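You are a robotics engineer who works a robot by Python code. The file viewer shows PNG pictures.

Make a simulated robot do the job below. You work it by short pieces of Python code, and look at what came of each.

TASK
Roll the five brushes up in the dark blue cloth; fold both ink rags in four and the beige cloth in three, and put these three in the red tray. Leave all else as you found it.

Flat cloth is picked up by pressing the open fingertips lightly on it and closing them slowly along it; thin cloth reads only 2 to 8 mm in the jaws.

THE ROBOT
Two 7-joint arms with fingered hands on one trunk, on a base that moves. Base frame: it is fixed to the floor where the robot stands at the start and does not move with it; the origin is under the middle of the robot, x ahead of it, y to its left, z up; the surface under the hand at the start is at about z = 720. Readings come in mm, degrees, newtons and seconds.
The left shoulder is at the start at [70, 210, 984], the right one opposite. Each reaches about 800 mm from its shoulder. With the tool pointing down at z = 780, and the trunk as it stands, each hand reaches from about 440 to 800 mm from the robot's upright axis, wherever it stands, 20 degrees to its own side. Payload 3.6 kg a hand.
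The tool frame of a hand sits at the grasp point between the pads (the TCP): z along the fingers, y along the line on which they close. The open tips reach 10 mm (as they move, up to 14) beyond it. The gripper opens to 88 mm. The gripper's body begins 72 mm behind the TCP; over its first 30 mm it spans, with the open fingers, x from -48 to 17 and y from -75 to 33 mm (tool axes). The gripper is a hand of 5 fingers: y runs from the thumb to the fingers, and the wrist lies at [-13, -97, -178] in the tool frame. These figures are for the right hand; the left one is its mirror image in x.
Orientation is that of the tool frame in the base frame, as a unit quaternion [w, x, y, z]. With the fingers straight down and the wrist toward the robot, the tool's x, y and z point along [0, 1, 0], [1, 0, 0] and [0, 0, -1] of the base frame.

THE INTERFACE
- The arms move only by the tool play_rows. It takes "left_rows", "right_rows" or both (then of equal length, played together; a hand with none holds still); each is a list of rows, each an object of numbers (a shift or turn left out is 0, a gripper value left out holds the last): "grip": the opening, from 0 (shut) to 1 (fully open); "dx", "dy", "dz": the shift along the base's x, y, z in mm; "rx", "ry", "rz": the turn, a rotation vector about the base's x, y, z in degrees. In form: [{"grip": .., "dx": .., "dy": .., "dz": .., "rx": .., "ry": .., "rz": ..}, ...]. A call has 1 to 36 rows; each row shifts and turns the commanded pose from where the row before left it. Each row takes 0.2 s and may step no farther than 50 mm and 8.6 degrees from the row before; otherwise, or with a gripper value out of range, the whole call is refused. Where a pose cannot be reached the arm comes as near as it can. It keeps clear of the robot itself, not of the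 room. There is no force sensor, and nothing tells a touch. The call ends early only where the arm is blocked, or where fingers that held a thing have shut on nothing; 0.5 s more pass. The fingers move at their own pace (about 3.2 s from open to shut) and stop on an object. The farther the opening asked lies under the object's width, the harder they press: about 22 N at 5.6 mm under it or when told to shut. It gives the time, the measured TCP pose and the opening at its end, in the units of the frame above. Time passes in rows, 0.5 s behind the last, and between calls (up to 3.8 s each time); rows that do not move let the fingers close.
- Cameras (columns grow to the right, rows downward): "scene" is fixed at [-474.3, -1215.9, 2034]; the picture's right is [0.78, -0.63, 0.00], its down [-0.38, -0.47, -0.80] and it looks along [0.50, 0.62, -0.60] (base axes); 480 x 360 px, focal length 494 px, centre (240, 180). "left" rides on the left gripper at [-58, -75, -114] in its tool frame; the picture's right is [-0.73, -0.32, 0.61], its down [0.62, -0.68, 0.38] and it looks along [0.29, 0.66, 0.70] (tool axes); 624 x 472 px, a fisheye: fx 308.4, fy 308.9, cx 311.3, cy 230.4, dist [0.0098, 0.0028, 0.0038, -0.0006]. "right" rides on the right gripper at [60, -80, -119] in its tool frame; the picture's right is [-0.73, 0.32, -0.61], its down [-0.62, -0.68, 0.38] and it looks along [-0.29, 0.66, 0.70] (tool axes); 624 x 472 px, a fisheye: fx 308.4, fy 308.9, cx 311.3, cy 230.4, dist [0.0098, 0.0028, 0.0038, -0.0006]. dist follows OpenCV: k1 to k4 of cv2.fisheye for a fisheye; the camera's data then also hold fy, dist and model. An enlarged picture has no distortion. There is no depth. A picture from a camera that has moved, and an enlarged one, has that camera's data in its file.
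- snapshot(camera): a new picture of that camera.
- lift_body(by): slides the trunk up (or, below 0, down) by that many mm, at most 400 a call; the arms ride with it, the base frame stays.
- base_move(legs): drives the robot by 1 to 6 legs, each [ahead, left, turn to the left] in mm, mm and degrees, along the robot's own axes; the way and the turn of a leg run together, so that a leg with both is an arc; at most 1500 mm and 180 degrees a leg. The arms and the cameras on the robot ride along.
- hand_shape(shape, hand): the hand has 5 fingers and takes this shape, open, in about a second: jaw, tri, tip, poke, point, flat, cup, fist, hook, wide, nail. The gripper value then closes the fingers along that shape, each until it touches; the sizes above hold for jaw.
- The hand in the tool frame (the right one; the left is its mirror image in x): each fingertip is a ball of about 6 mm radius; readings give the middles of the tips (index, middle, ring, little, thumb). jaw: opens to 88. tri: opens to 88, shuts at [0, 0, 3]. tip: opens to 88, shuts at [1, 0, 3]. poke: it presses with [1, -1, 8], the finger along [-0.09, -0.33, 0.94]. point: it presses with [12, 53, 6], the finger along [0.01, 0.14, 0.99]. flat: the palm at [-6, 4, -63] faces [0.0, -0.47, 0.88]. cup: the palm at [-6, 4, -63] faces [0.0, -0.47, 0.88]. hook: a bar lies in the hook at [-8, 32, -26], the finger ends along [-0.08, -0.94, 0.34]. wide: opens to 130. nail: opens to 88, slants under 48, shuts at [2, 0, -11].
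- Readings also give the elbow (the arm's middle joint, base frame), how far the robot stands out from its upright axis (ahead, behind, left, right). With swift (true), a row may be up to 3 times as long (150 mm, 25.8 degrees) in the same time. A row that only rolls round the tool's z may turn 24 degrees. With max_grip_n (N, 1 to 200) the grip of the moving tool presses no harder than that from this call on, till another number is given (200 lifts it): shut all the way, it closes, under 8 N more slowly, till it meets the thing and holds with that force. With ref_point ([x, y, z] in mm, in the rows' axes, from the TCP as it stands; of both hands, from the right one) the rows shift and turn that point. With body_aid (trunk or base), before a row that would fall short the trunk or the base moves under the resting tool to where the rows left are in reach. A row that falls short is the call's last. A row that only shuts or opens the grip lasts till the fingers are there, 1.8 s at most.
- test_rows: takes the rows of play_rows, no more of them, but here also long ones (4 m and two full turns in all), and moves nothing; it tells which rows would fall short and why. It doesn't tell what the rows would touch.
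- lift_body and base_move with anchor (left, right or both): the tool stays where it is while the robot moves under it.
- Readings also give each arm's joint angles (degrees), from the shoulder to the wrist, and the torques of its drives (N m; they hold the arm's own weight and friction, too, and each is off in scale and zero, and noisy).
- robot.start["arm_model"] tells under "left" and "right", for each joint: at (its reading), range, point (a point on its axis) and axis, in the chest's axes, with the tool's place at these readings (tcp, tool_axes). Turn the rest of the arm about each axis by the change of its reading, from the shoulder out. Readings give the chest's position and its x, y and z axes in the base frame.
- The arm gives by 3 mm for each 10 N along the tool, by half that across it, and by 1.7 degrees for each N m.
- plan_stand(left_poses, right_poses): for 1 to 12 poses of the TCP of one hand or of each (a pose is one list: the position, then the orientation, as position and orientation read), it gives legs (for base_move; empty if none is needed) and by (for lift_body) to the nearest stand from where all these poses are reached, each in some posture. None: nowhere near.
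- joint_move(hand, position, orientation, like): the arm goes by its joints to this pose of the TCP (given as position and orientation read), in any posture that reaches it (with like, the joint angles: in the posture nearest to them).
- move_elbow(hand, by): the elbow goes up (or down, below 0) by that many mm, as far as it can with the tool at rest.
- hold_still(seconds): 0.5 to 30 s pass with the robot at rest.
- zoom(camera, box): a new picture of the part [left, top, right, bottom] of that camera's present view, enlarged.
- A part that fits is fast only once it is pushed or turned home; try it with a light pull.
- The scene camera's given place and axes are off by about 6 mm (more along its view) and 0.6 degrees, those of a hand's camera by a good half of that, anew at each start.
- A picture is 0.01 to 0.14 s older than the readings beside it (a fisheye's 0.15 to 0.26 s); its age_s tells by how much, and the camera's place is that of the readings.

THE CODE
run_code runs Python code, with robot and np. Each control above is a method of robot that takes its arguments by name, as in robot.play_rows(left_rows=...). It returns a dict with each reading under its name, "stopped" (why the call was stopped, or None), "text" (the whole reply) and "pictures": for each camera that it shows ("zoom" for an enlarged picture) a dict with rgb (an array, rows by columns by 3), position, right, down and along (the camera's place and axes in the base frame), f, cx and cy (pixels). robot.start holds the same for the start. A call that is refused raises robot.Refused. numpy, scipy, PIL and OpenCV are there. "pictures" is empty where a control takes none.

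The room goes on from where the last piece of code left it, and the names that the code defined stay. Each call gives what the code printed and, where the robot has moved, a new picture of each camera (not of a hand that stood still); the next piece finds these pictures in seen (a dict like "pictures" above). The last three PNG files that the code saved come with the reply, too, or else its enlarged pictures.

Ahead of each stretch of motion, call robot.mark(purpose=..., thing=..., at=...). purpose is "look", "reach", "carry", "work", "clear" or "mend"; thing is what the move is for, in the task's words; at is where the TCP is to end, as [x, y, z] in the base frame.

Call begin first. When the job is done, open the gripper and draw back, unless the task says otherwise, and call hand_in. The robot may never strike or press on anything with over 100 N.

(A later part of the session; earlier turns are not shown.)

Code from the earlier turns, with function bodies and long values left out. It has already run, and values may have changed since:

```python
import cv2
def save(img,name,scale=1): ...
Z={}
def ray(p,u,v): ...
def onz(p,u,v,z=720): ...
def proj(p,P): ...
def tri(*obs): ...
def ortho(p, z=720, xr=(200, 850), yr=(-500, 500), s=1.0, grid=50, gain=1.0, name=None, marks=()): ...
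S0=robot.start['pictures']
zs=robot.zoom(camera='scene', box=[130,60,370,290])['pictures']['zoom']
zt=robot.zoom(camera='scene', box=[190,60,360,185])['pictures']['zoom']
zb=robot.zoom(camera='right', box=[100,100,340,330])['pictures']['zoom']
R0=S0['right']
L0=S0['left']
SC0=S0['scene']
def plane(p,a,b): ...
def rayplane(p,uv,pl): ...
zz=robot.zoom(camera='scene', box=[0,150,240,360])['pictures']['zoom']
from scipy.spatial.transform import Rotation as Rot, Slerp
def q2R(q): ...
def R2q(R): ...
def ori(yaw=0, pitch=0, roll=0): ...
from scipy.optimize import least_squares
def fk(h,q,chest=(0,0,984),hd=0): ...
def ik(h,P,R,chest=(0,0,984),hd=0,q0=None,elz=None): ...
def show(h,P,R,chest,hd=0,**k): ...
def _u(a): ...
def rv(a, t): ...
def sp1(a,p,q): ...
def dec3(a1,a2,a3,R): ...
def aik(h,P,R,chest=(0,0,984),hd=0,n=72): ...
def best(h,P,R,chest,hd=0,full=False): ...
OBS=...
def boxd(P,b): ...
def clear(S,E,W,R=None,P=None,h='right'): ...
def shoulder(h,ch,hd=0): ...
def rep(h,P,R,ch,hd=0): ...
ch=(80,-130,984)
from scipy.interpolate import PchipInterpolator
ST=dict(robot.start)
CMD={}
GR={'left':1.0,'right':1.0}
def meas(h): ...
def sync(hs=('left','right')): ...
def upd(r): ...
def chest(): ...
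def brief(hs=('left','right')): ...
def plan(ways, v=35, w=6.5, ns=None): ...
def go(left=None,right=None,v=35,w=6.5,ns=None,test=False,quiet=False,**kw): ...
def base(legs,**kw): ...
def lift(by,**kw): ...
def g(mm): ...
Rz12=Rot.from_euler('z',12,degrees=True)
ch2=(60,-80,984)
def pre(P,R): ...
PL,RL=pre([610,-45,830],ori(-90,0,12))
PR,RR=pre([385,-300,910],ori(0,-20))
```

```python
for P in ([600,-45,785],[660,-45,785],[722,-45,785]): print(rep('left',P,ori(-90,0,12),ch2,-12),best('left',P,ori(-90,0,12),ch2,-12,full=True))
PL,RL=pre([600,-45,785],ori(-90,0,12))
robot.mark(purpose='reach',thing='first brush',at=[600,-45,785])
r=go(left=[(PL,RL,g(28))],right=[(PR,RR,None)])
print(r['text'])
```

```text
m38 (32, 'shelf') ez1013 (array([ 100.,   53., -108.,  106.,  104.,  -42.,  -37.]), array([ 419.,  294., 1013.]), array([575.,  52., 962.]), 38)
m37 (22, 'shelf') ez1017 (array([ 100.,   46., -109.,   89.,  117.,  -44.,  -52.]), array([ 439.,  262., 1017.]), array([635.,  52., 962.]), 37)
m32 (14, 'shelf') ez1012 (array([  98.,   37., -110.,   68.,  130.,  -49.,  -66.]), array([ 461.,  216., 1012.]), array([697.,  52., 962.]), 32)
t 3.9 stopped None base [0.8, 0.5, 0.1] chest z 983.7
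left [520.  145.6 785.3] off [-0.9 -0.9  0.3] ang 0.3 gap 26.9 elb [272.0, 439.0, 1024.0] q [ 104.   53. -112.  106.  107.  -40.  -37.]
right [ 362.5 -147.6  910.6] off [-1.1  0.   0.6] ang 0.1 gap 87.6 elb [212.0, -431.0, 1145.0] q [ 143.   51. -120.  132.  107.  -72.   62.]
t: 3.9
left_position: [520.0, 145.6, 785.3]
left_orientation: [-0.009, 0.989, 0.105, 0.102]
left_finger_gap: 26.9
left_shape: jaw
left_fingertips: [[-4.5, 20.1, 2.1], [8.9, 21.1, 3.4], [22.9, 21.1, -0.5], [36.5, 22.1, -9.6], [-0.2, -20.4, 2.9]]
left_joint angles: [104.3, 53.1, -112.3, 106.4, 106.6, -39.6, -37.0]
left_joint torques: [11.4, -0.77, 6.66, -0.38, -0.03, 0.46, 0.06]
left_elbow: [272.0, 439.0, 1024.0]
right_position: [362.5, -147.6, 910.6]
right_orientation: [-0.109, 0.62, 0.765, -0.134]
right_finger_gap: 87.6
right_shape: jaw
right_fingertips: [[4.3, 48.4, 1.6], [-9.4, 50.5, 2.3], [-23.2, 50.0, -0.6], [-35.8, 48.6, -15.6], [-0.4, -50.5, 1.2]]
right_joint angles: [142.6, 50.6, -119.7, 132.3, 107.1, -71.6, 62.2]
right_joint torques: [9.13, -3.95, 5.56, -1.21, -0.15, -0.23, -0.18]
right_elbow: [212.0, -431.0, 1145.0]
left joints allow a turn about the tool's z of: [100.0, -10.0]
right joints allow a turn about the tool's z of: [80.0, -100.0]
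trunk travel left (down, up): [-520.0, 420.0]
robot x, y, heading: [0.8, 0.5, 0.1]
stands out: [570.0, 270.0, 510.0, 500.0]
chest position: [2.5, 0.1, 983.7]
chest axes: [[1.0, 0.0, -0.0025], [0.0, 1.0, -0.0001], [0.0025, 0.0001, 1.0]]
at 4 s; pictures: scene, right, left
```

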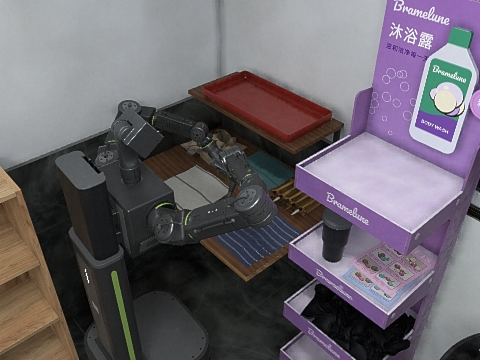

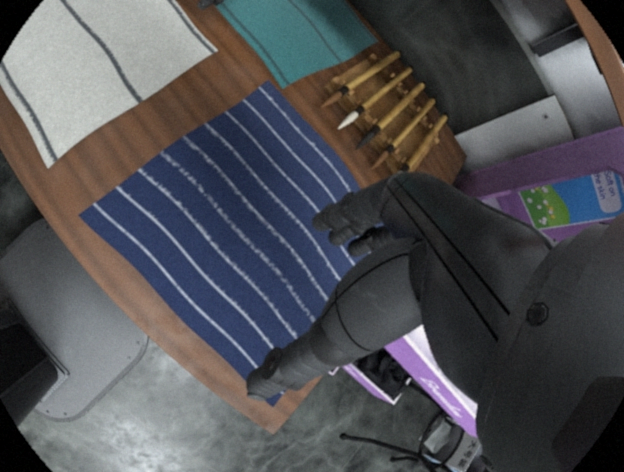

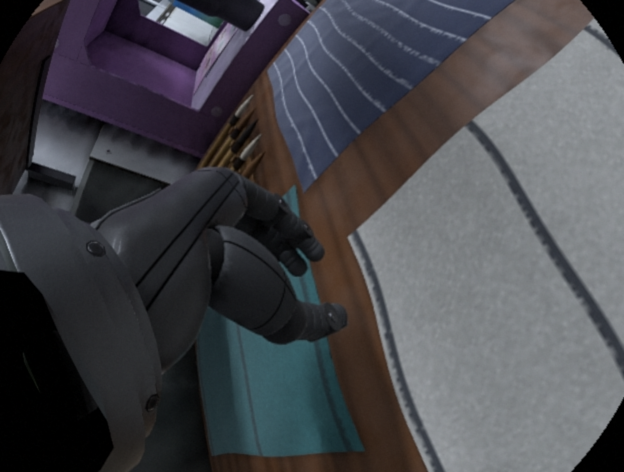

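```python
PICS=[]
def snap(c):
    p=robot.snapshot(camera=c)['pictures'][c]; p['cam']=c; return p
for c in S0: S0[c]['cam']=c
L1=snap('left');R1=snap('right');SC1=snap('scene')
print('floor thing',onz(R1,345,436,0),onz(R1,440,440,0),onz(R1,400,460,0),'base',onz(R1,50,418,180),onz(R1,148,340,180))
ortho(L1,xr=(250,900),yr=(-350,400),s=1.4,name='o1.png',gain=1.5); ortho(R1,xr=(250,900),yr=(-350,400),s=1.4,name='o2.png',gain=1.2)
zs1=robot.zoom(camera='scene', box=[150,130,330,280])['pictures']['zoom']; zs1['cam']='scene'
ortho(zs1,xr=(250,900),yr=(-350,570),s=1.3,name='o3.png',gain=1.4)
```

```text
floor thing [  346.8 -1104.1     0. ] [  651.9 -1763.7     0. ] [  417.8 -1545.1     0. ] base [-239.2 -167.1  180. ] [ 158.7 -203.1  180. ]
at 4 s; pictures: o1.png, o2.png, o3.png
```

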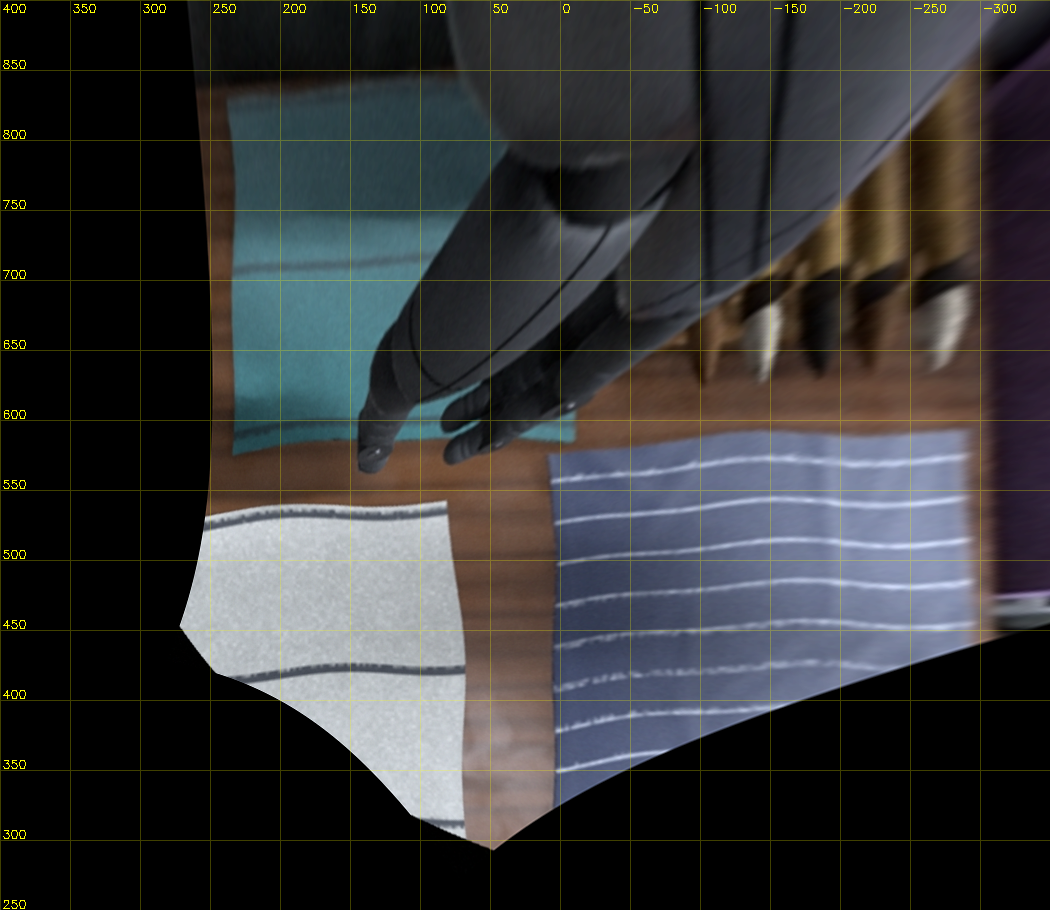

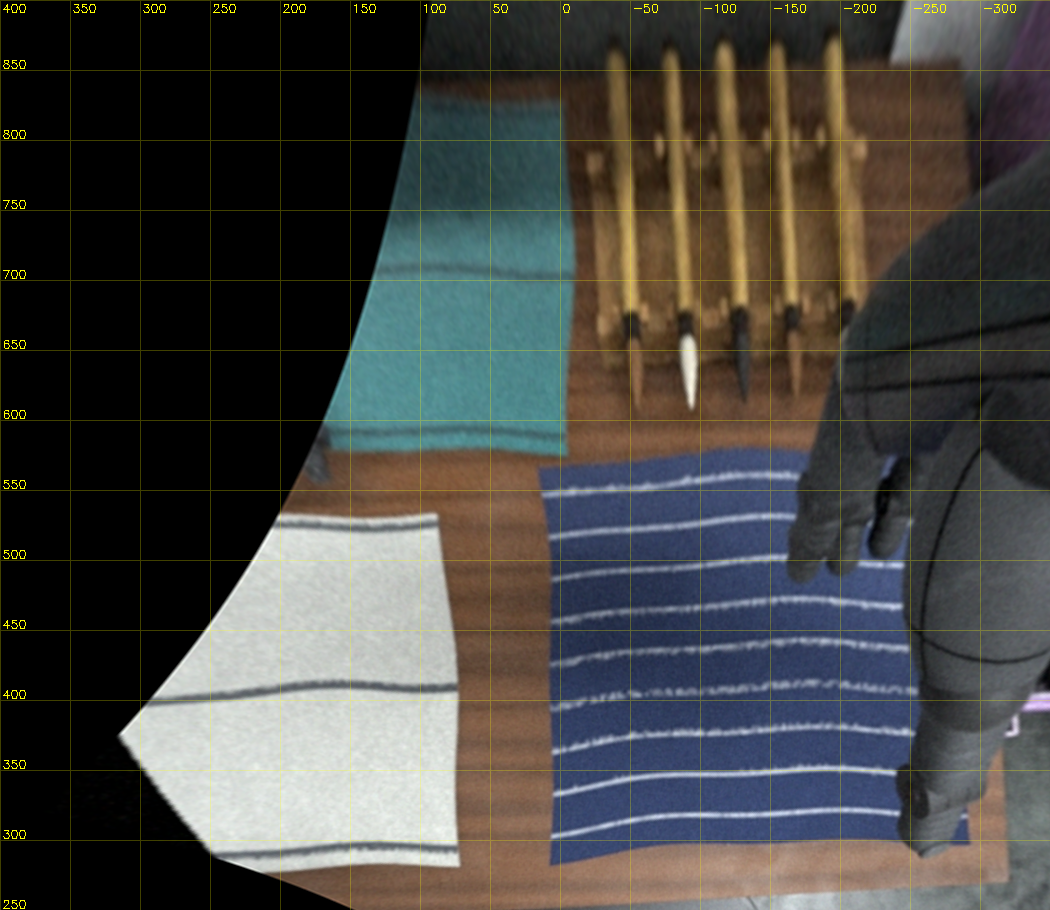

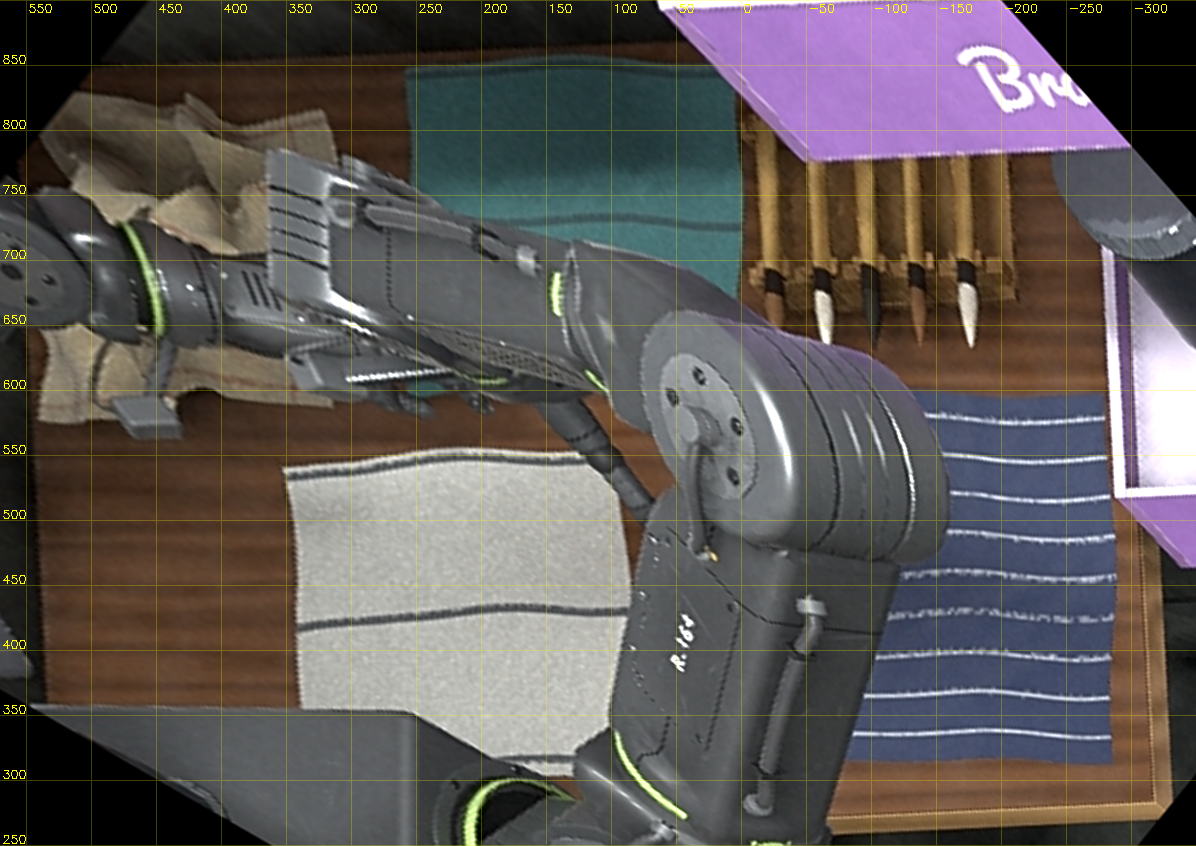

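```python
zs['cam']='scene'
def patch(p,c,z=720,r=22,s=3):
    return ortho(p,z=z,xr=(c[0]-r,c[0]+r),yr=(c[1]-r,c[1]+r),s=s,grid=0)
V={'L0':L0,'R0':R0,'L1':L1,'R1':R1,'S':zs,'S1':zs1}
F={'wFL':{'L0':(529,340),'S1':(541,353)},
   'wFR':{'L0':(548,95),'L1':(542,81),'R1':(533,88),'S':(555,99)},
   'wMR':{'L0':(427,80),'L1':(421,68),'R1':(408,73),'S':(430,85)},
   'wNR':{'R1':(281,72)},
   'tNL':{'L0':(583,248),'L1':(575,234),'S':(593,257)},
   'tNR':{'L0':(590,5),'L1':(584,-10),'R0':(575,-4),'R1':(575,-5)},
   'tFR':{'L0':(838,8),'R0':(827,-1),'R1':(826,-1)},
   'tFL':{'L0':(833,251),'R0':(828,249),'L1':(829,238),'S1':(849,259)},
   'tMR':{'L0':(716,0),'R0':(703,-8),'R1':(702,-10),'S1':(725,2)},
   'tML':{'L0':(715,248),'R0':(702,246),'L1':(706,234),'S1':(728,254)},
   'bFL':{'L0':(580,25),'L1':(575,9),'R0':(566,16),'R1':(566,16)},
   'bNR':{'R1':(297,-292),'S1':(313,-285)},
   'gFR':{'L0':(800,314),'R0':(788,310),'S1':(816,321)}}
del F['wNR']
tiles=[]
for f,o in F.items():
    row=[]
    for vn in V:
        if vn in o:
            im=np.clip(patch(V[vn],o[vn],r=15,s=4)*1.5,0,255).astype(np.uint8)[:120,:120].copy(); cv2.drawMarker(im,(60,60),(255,0,255),cv2.MARKER_CROSS,9,1)
        else: im=np.zeros((120,120,3),np.uint8)
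        cv2.putText(im,f+vn,(1,10),0,0.35,(255,255,0),1); row.append(im)
    tiles.append(np.vstack(row))
save(np.hstack(tiles),'a.png')
```

```text
at 4 s; pictures: a.png
```

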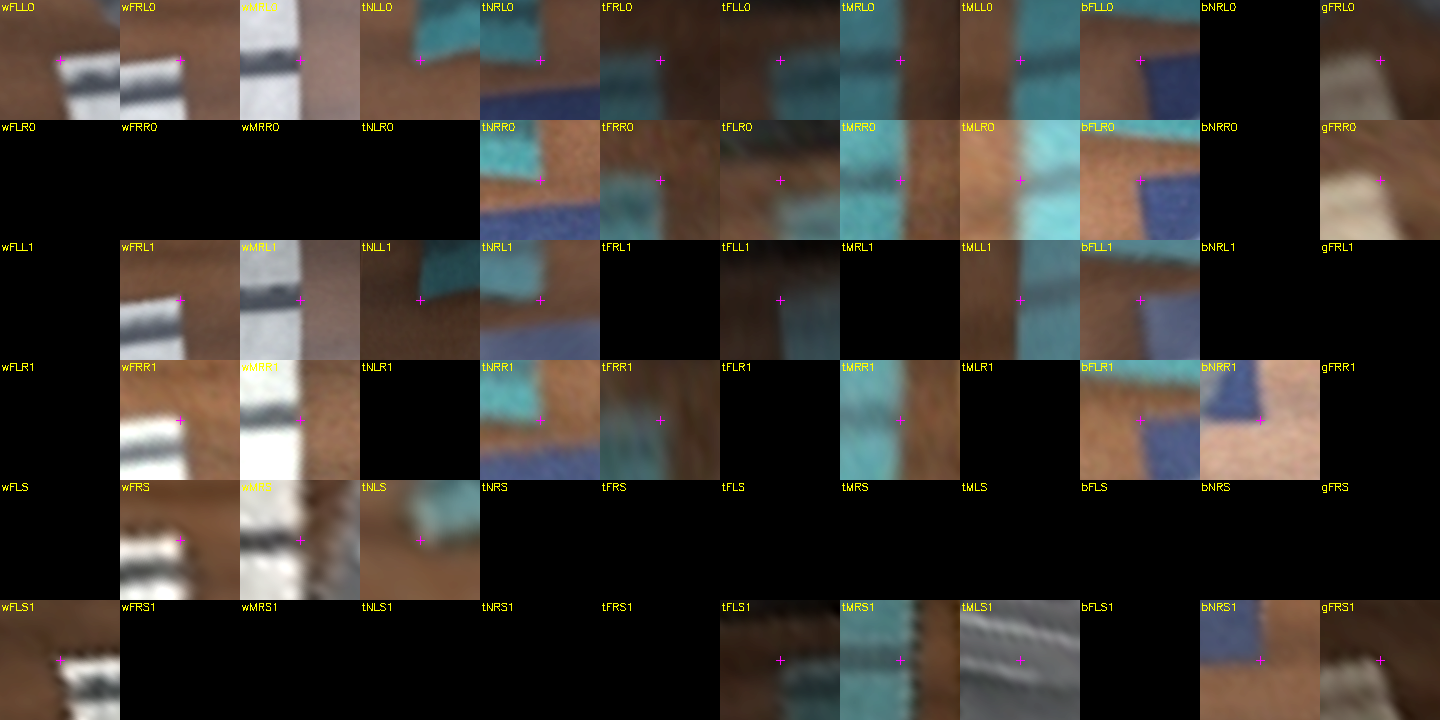

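```python
F['tFL'].update(R0=(823,250),L0=(833,253)); del F['tML']['S1']; F['tML']['L0']=(715,250); F['gFR']['L0']=(801,316); F['tMR']['S1']=(725,-1)
F['tFR'].update(L0=(840,8),R0=(828.5,-1),R1=(829,-2)); F['tNL']['S']=(592,259); F['wFR']['L0']=(547.5,94.5)
L0['T']=q2R(robot.start['left_orientation']);R0['T']=q2R(robot.start['right_orientation']);L1['T']=meas('left')[1];R1['T']=meas('right')[1]
for p in (zs,zs1,zt,zz,SC0,SC1,*Z.values()): p['T']=Rot.identity(); p['cam']='scene'
CAL={c:np.zeros(6) for c in('left','right','scene')}
def cal(p,C=None):
    c=(C or CAL)[p['cam']]; q=dict(p); T=p['T']; dR=Rot.from_rotvec(T.apply(np.radians(c[3:])))
    q['position']=np.array(p['position'])+T.apply(c[:3])
    for k in('right','down','along'): q[k]=dR.apply(p[k])
    return q
OBSV=[(f,vn,proj(V[vn],[*xy,720])) for f,o in F.items() for vn,xy in o.items()]
def BA(OBSV,V,extra=None):
    names=sorted({o[0] for o in OBSV}); X0=np.array([np.mean([onz(V[vn],*uv)[:2] for f,vn,uv in OBSV if f==n],0) for n in names])
    def un(x): return {c:x[6*i:6*i+6] for i,c in enumerate(('left','right','scene'))},x[18],x[19:].reshape(-1,2)
    def res(x):
        C,z,X=un(x); Vc={k:cal(p,C) for k,p in V.items()}; r=[]
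        for f,vn,uv in OBSV: r+=list((onz(Vc[vn],*uv,z)[:2]-X[names.index(f)])/1.2)
        for c in C: r+=list(C[c][:3]/(6 if c=='scene' else 3.5))+list(C[c][3:]/(0.6 if c=='scene' else 0.4))
        r.append((z-721.5)/5)
        if extra: r+=list(extra(C))
        return r
    s=least_squares(res,np.concatenate([np.zeros(18),[721],X0.ravel()]))
    C,z,X=un(s.x); sd=np.sqrt(np.diag(np.linalg.inv(s.jac.T@s.jac)))
    np.set_printoptions(precision=2)
    print(C,'z',z,'+-',sd[18],'rms',np.sqrt(np.mean(s.fun[:2*len(OBSV)]**2))*1.2,'sd',sd[:18]); np.set_printoptions(precision=1)
    print({n:X[i] for i,n in enumerate(names)}); return C,z
CAL,zc=BA(OBSV,V)
def tips_overlay(p,h,name,box=None):
    P,R=meas(h); pc=cal(p); im=cv2.resize(np.clip(p['rgb']*1.6,0,255).astype(np.uint8),None,fx=2,fy=2,interpolation=cv2.INTER_CUBIC)
    for t in ST[h+'_fingertips']:
        X=P+R.apply(t)
        for cam,col in((pc,(0,255,0)),(p,(255,0,0))):
            uv=proj(cam,X)*2+0.5; rad=6*p['f']/np.linalg.norm(X-cam['position'])*2
            cv2.circle(im,(int(uv[0]),int(uv[1])),int(rad),col,1)
    save(im,name)
def zoomc(c,box):
    p=robot.zoom(camera=c,box=box)['pictures']['zoom']; p['cam']=c; p['T']=Rot.identity() if c=='scene' else meas(c)[1]; return p
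def snap(c):
    p=robot.snapshot(camera=c)['pictures'][c]; p['cam']=c; p['T']=Rot.identity() if c=='scene' else meas(c)[1]; return p
zl=zoomc('left',[250,200,390,350]); tips_overlay(zl,'left','a.png')
zr=zoomc('right',[220,190,430,410]); tips_overlay(zr,'right','b.png')
```

```text
{'left': array([-2.43, -9.62, -5.55,  0.44, -0.61,  0.29]), 'right': array([-0.69,  3.83, -0.35,  0.03, -0.31,  0.02]), 'scene': array([-1.36, -1.49, -1.11, -0.47, -0.05,  0.48])} z 717.8075679684927 +- 2.26210152438987 rms 0.5030994043149828 sd [1.02 1.24 2.08 0.18 0.15 0.17 1.68 1.11 2.02 0.17 0.14 0.15 4.52 4.67
 5.37 0.14 0.15 0.13]
{'bFL': array([570.2,  14.5]), 'bNR': array([ 301.3, -294.8]), 'gFR': array([792.5, 308.3]), 'tFL': array([826.5, 246.9]), 'tFR': array([834.1,  -2.7]), 'tML': array([705.9, 243.8]), 'tMR': array([707.7, -10.4]), 'tNL': array([572.3, 243.9]), 'tNR': array([579.5,  -5.7]), 'wFL': array([519.1, 336.4]), 'wFR': array([537. ,  86.8]), 'wMR': array([412.8,  72.1])}
at 4 s; pictures: a.png, b.png
```

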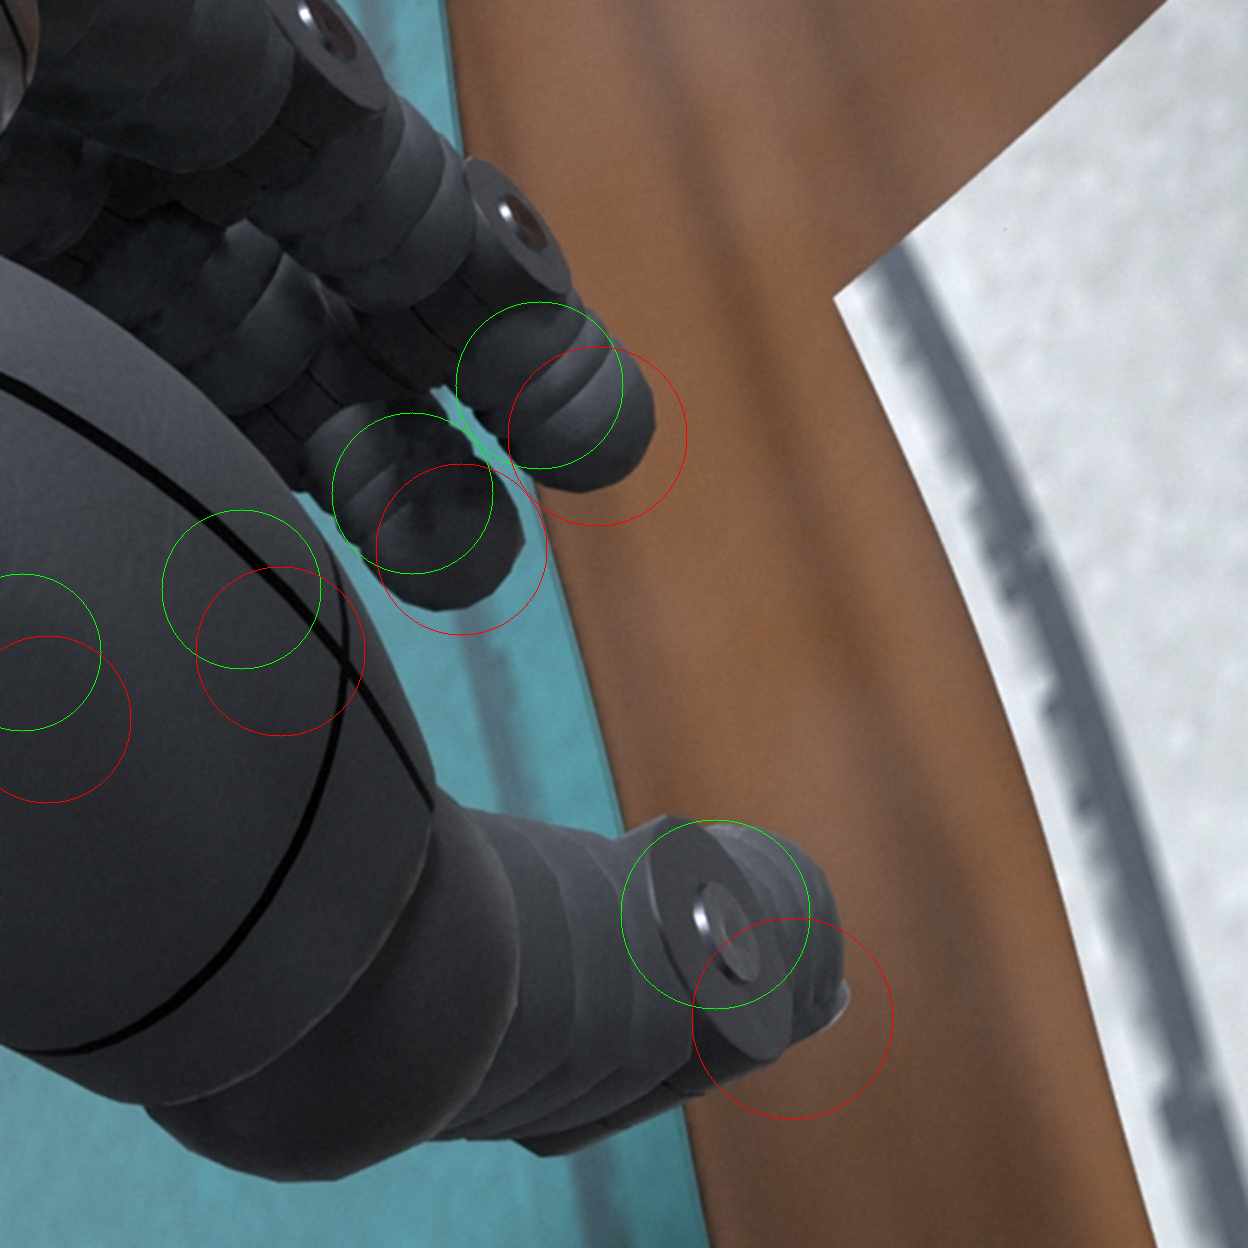

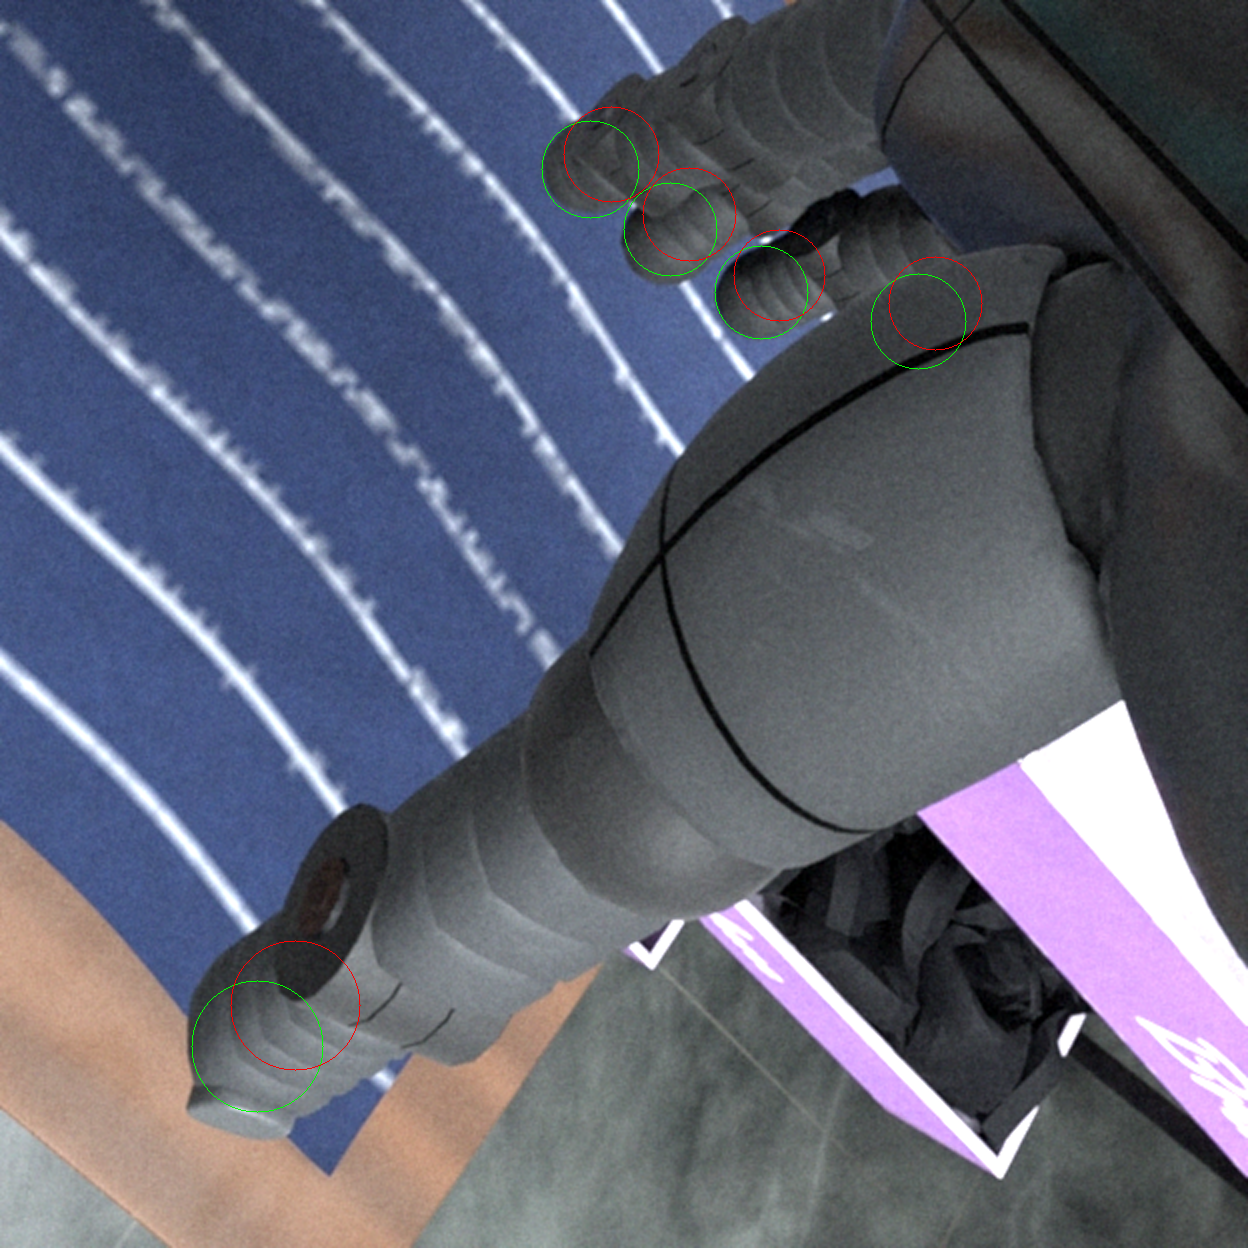

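```python
TIPC=[]
for h,p,uvs in (('left',zl,{0:(578,418),1:(445,533),4:(750,935)}),('right',zr,{0:(590,170),1:(668,236),2:(760,293),4:(255,1052)})):
    P,R=meas(h)
    for i,uv in uvs.items(): TIPC.append((p,np.array(uv)/2,P+R.apply(ST[h+'_fingertips'][i])))
def extra(C):
    r=[]
    for p,uv,X in TIPC:
        o,d=ray(cal(p,C),*uv); r+=list(np.cross(X-o,d)/0.7)
    return r
CAL,zc=BA(OBSV,V,extra)
cR0,cL0,cR1=cal(R0),cal(L0),cal(R1)
BR=[]
for l,r,l2,r2 in zip([(1127,297),(1161,264),(1187,229),(1212,200),(1236,169)],[(238,474),(291,520),(351,557),(405,594),(463,635)],[(884,159),(914,133),(939,108),(964,88),(989,64)],[(445,240),(482,271),(520,300),(555,331),(595,362)]):
    a=tri((cL0,l[0]/2-.25,l[1]/2-.25),(cR0,r[0]/2-.25,r[1]/2-.25)); b=tri((cL0,l2[0]/2-.25,l2[1]/2-.25),(cR0,r2[0]/2-.25,r2[1]/2-.25)); print(a,b); BR.append((a[0],b[0]))
czt=cal(zt)
print('shelf top corner',tri((cR0,1183/2,388/2),(czt,589/2,518/2)),'bot',tri((cR0,1112/2,422/2),(czt,589/2,539/2)))
zb['cam']='right'; zb['T']=R0['T']
ortho(cal(zb),z=741,xr=(570,880),yr=(-240,10),s=3,grid=10,gain=1.7,name='a.png')
ortho(cL0,z=741,xr=(570,880),yr=(-240,10),s=3,grid=10,gain=2,name='b.png')
```

```text
{'left': array([-2.1 , -7.83, -9.25,  0.73, -0.69,  0.39]), 'right': array([-0.3 ,  3.45, -1.15, -0.08, -0.28,  0.08]), 'scene': array([ 0.22,  1.54, -1.06, -0.44, -0.  ,  0.41])} z 720.7499485396513 +- 1.0236615154980084 rms 0.5413911457953232 sd [0.76 0.78 0.8  0.12 0.13 0.15 0.76 0.61 0.86 0.12 0.11 0.12 4.27 4.08
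 5.36 0.14 0.15 0.12]
{'bFL': array([569.7,  14.2]), 'bNR': array([ 301.4, -293.5]), 'gFR': array([791.8, 306.9]), 'tFL': array([825.7, 245.7]), 'tFR': array([832.9,  -3.1]), 'tML': array([705.6, 242.7]), 'tMR': array([706.9, -10.8]), 'tNL': array([572.4, 243.2]), 'tNR': array([579.,  -6.]), 'wFL': array([519.4, 335.9]), 'wFR': array([536.7,  86.2]), 'wMR': array([412.6,  71.6])}
(array([594.7, -59.3, 743.3]), [0.2, 0.2]) (array([824.9, -44.4, 741.9]), [0.1, 0.1])
(array([594. , -95.2, 743.4]), [0.3, 0.3]) (array([823.6, -80.5, 744. ]), [0.1, 0.1])
(array([ 597.6, -130.8,  744.3]), [0.7, 0.7]) (array([ 826. , -115.5,  745.3]), [0.4, 0.4])
(array([ 598.5, -164.4,  745.2]), [1.1, 1.1]) (array([ 828.2, -150.1,  743.3]), [0.3, 0.3])
(array([ 599.4, -202.1,  745.8]), [0.2, 0.2]) (array([ 830.1, -188. ,  745.1]), [0.2, 0.2])
shelf top corner (array([ 583.3, -206.7, 1058.5]), [0.0, 0.0]) bot (array([ 584.3, -207.3, 1042.3]), [0.2, 0.2])
at 4 s; pictures: a.png, b.png
```

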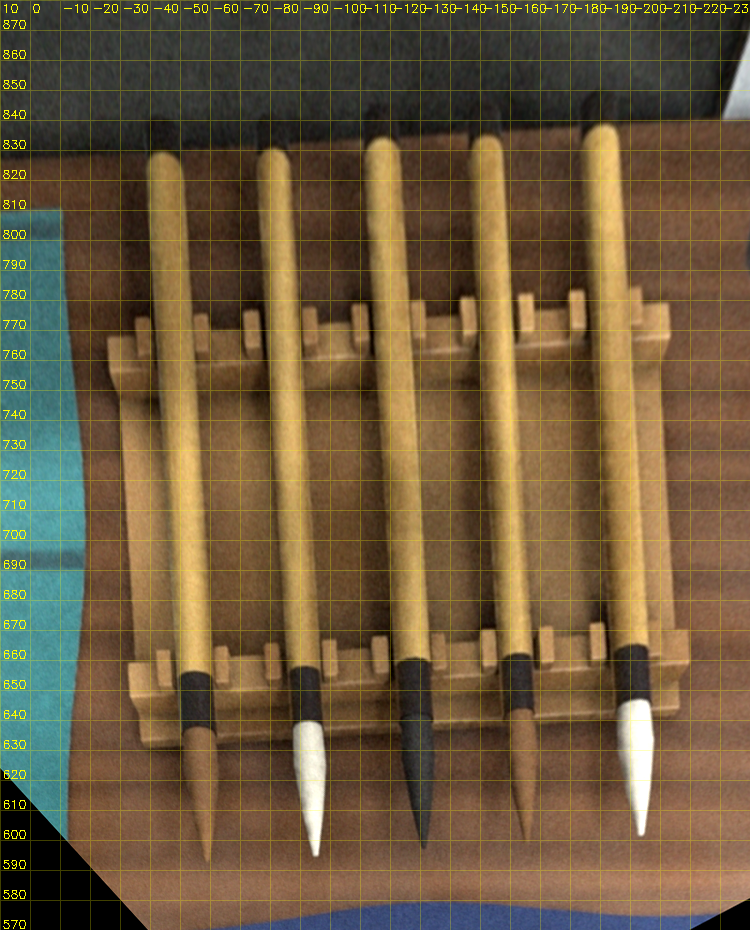

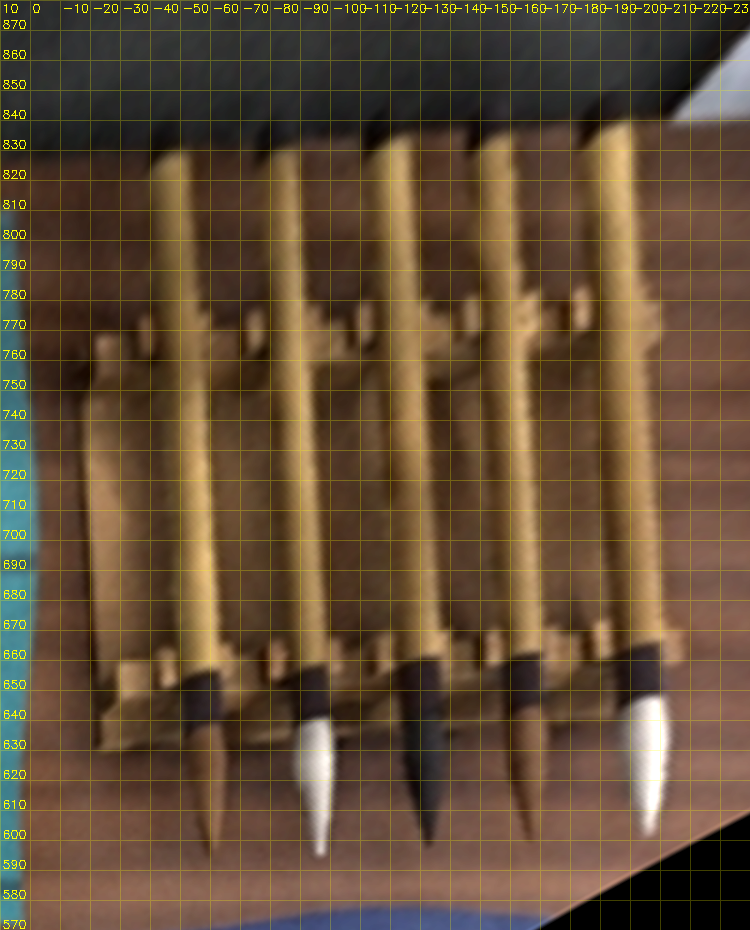

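```python
OBS['shelf']=([568,-210,1041],[880,445,1103]); OBS['stand_top']=([460,-770,1035],[800,-325,1135])
robot.mark(purpose='reach',thing='first brush',at=[600,-45,785])
base([[67,-74,-12]])
def seenp(c):
    p=seen[c]; p['cam']=c; p['T']=Rot.identity() if c=='scene' else meas(c)[1]; return cal(p)
L2=cal(snap('left')); R2=cal(snap('right'))
mk=[b for a in BR for b in a]
ortho(L2,z=744,xr=(500,880),yr=(-280,100),s=2,gain=1.6,name='a.png',marks=mk)
ortho(R2,z=721,xr=(250,700),yr=(-350,150),s=2,gain=1.2,name='b.png',marks=[(569.7,14.2),(301.4,-293.5),(579,-6),(536.7,86.2)])
```

```text
t 5.6 stopped None base [58.7, -77.4, -12.1] chest z 983.7
left [597.  -45.4 786.2] off [0. 0. 0.] ang 0.0 gap 26.9 elb [416.0, 293.0, 1025.0] q [ 104.   53. -112.  107.  106.  -40.  -37.]
right [ 381.8 -299.8  910.9] off [0. 0. 0.] ang 0.0 gap 87.6 elb [175.0, -546.0, 1145.0] q [ 143.   51. -120.  132.  107.  -72.   62.]
at 6 s; pictures: scene, right, left, a.png, b.png
```

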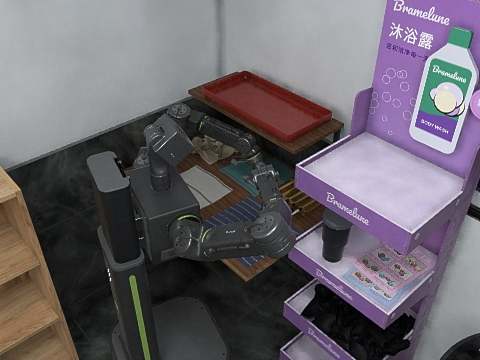

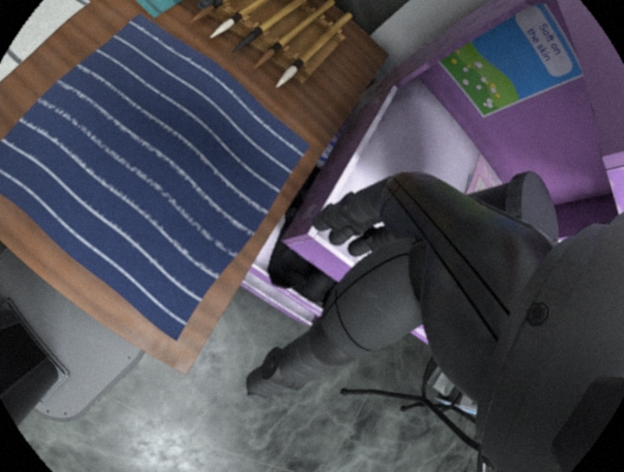

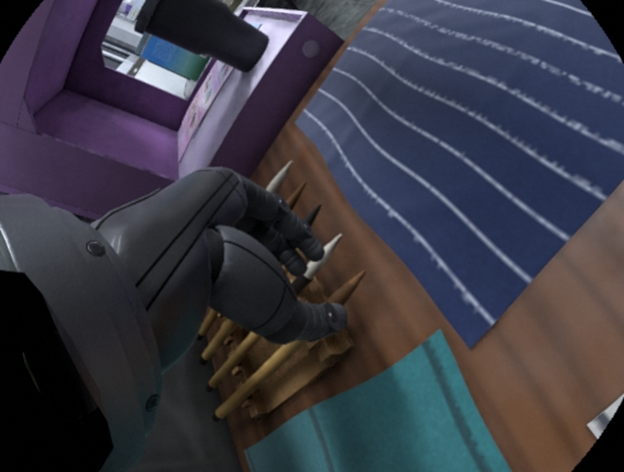

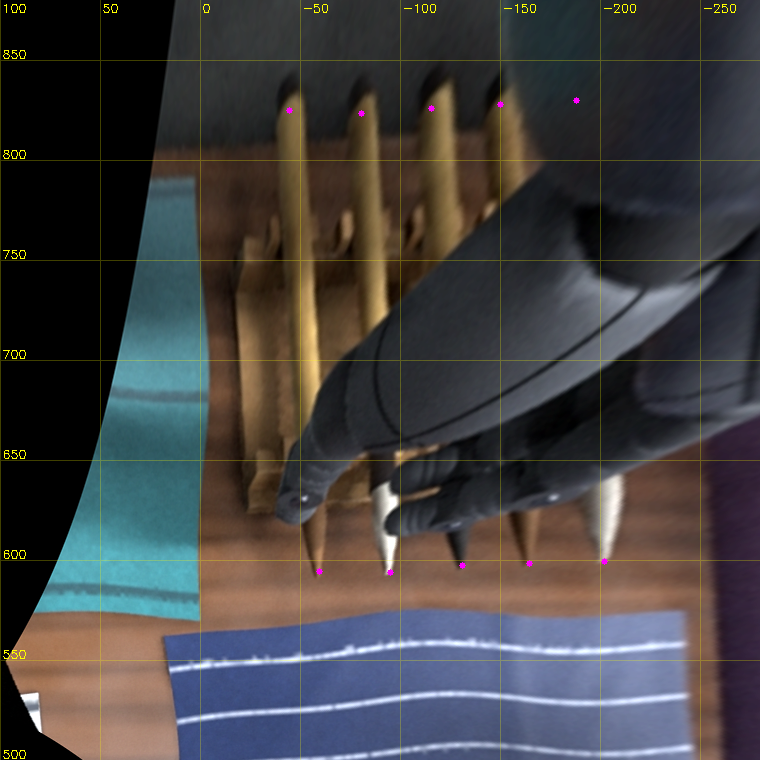

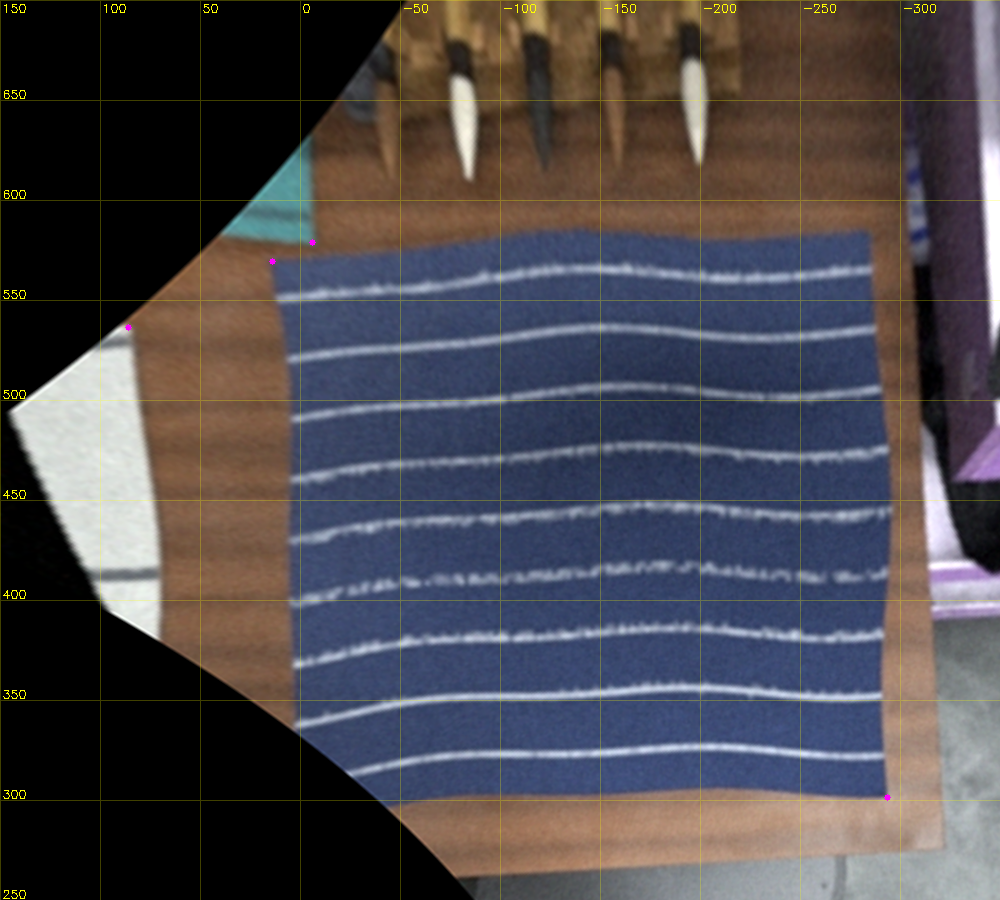

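```python
BY=[-51.7,-87.6,-123.2,-157.2,-195.2]; BX=[712,712,714,715,717]
RP=ori(-90+3.6,0,12)
for y,x in zip(BY,BX): print(rep('left',[x,y,745],RP,*chest()),rep('left',[x,y,772],RP,*chest()))
print([rep('left',[x,-147,735],ori(2.5,-20,12),*chest()) for x in (440,480,525)])
robot.mark(purpose='reach',thing='first brush',at=[712,BY[0],746])
go(left=[([685,BY[0]-1,778],RP,g(26)),([711,BY[0],768]),([712,BY[0],746])] if False else [([685,BY[0]-1,778],RP,g(26)),([711,BY[0],768],),([712,BY[0],746],)],v=[30,15,10])
z=cal(zoomc('left',[230,200,400,380])); save(np.clip(z['rgb']*1.7,0,255),'a.png',1.3)
```

```text
m37 (36, 'shelf') ez994 m36 (16, 'shelf') ez1010
m38 (42, 'shelf') ez981 m36 (15, 'shelf') ez1010
m38 (41, 'shelf') ez980 m37 (15, 'shelf') ez1008
m38 (35, 'shelf') ez988 m37 (16, 'shelf') ez1005
m37 (38, 'shelf') ez983 m38 (18, 'shelf') ez1000
["m18 (73, 'shelf') ez1127", "m16 (64, 'shelf') ez1117", "m16 (55, 'shelf') ez1103"]
t 7.7 stopped None base [58.7, -77.4, -12.1] chest z 984.4
left [712.3 -52.3 747.9] off [ 0.3 -0.6  1.9] ang 0.3 gap 25.8 elb [458.0, 225.0, 985.0] q [  92.   39. -105.   73.  119.  -44.  -58.]
at 8 s; pictures: scene, left, a.png
```

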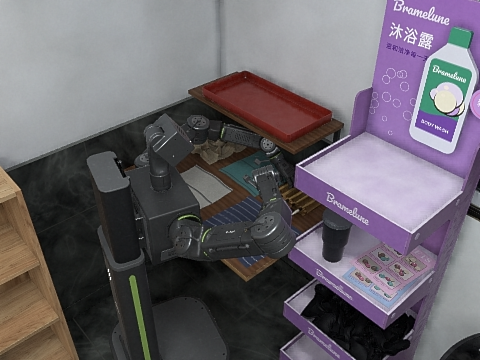

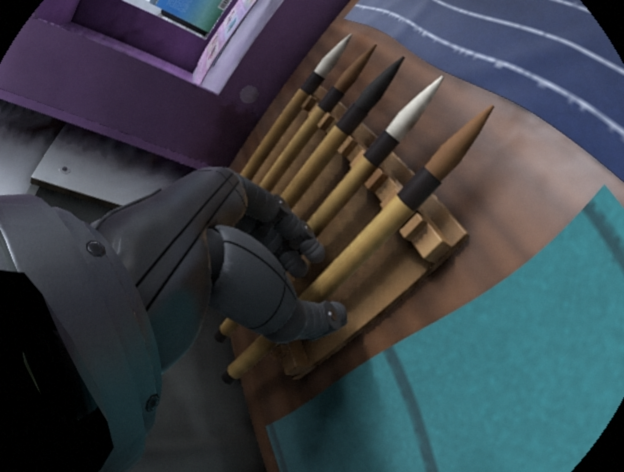

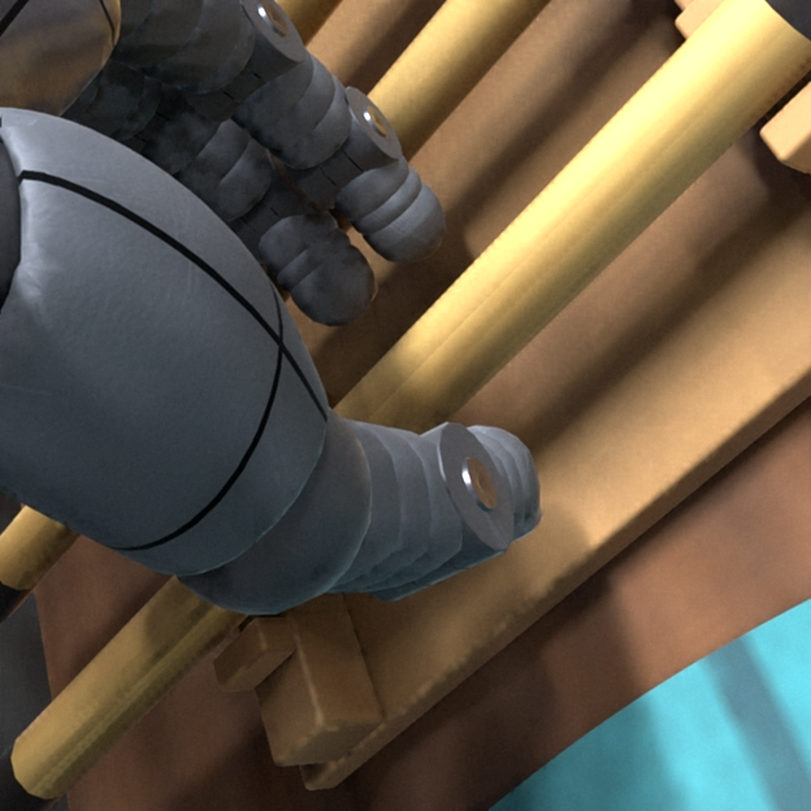

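```python
sync(('left',))
go(left=[([712,BY[0],745.5],RP,g(26)),(None,None,0)],ns=[1,1],max_grip_n=10)
print(ST['left_fingertips'])
robot.mark(purpose='carry',thing='first brush',at=[440,-147,735])
go(left=[([712,BY[0],760],),([690,BY[0]-2,772],)],v=[8,20])
print(ST['left_fingertips'])
```

```text
t 9.7 stopped None base [58.8, -77.4, -12.1] chest z 984.3
left [711.7 -51.7 744. ] off [-0.3  0.  -1.5] ang 0.6 gap 3.2 elb [458.0, 225.0, 985.0] q [  92.   39. -105.   73.  118.  -44.  -57.]
[[-4.7, 6.2, 2.4], [9.0, 7.0, 3.1], [22.6, 7.3, 1.6], [35.0, 1.8, -10.6], [0.5, -9.8, 2.3]]
t 11.1 stopped None base [58.7, -77.4, -12.1] chest z 984.2
left [690.2 -53.8 770. ] off [ 0.2 -0.1 -2. ] ang 0.5 gap 3.5 elb [450.0, 241.0, 1002.0] q [  96.   42. -106.   81.  115.  -44.  -50.]
[[-5.1, 4.5, 2.6], [10.3, 6.1, 2.7], [22.2, 3.1, -0.3], [35.0, 1.8, -10.6], [-1.3, -7.1, 2.4]]
at 11 s; pictures: scene, left
```

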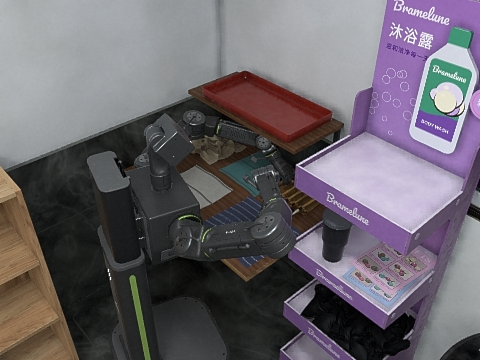

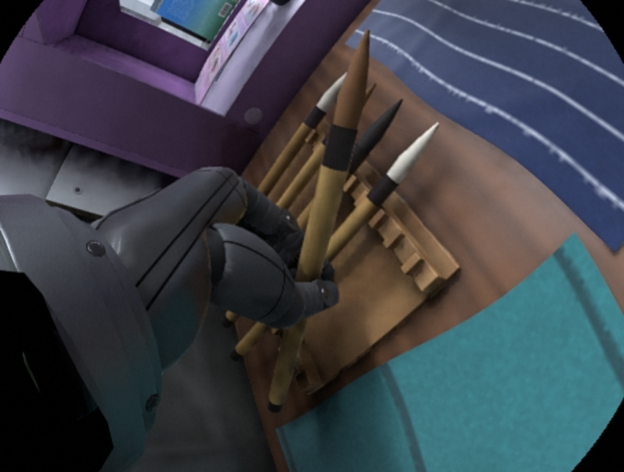

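```python
L3=cal(snap('left')); R3=cal(snap('right'))
za=cal(zoomc('left',[200,10,450,430])); save(np.clip(za['rgb']*1.7,0,255),'a.png',1.6)
zs3=cal(zoomc('scene',[230,140,310,215])); save(np.clip(zs3['rgb']*1.5,0,255),'b.png',2)
zr3=cal(zoomc('right',[170,0,370,120])); save(np.clip(zr3['rgb']*1.5,0,255),'c.png',1.6)
```

```text
at 11 s; pictures: a.png, b.png, c.png
```

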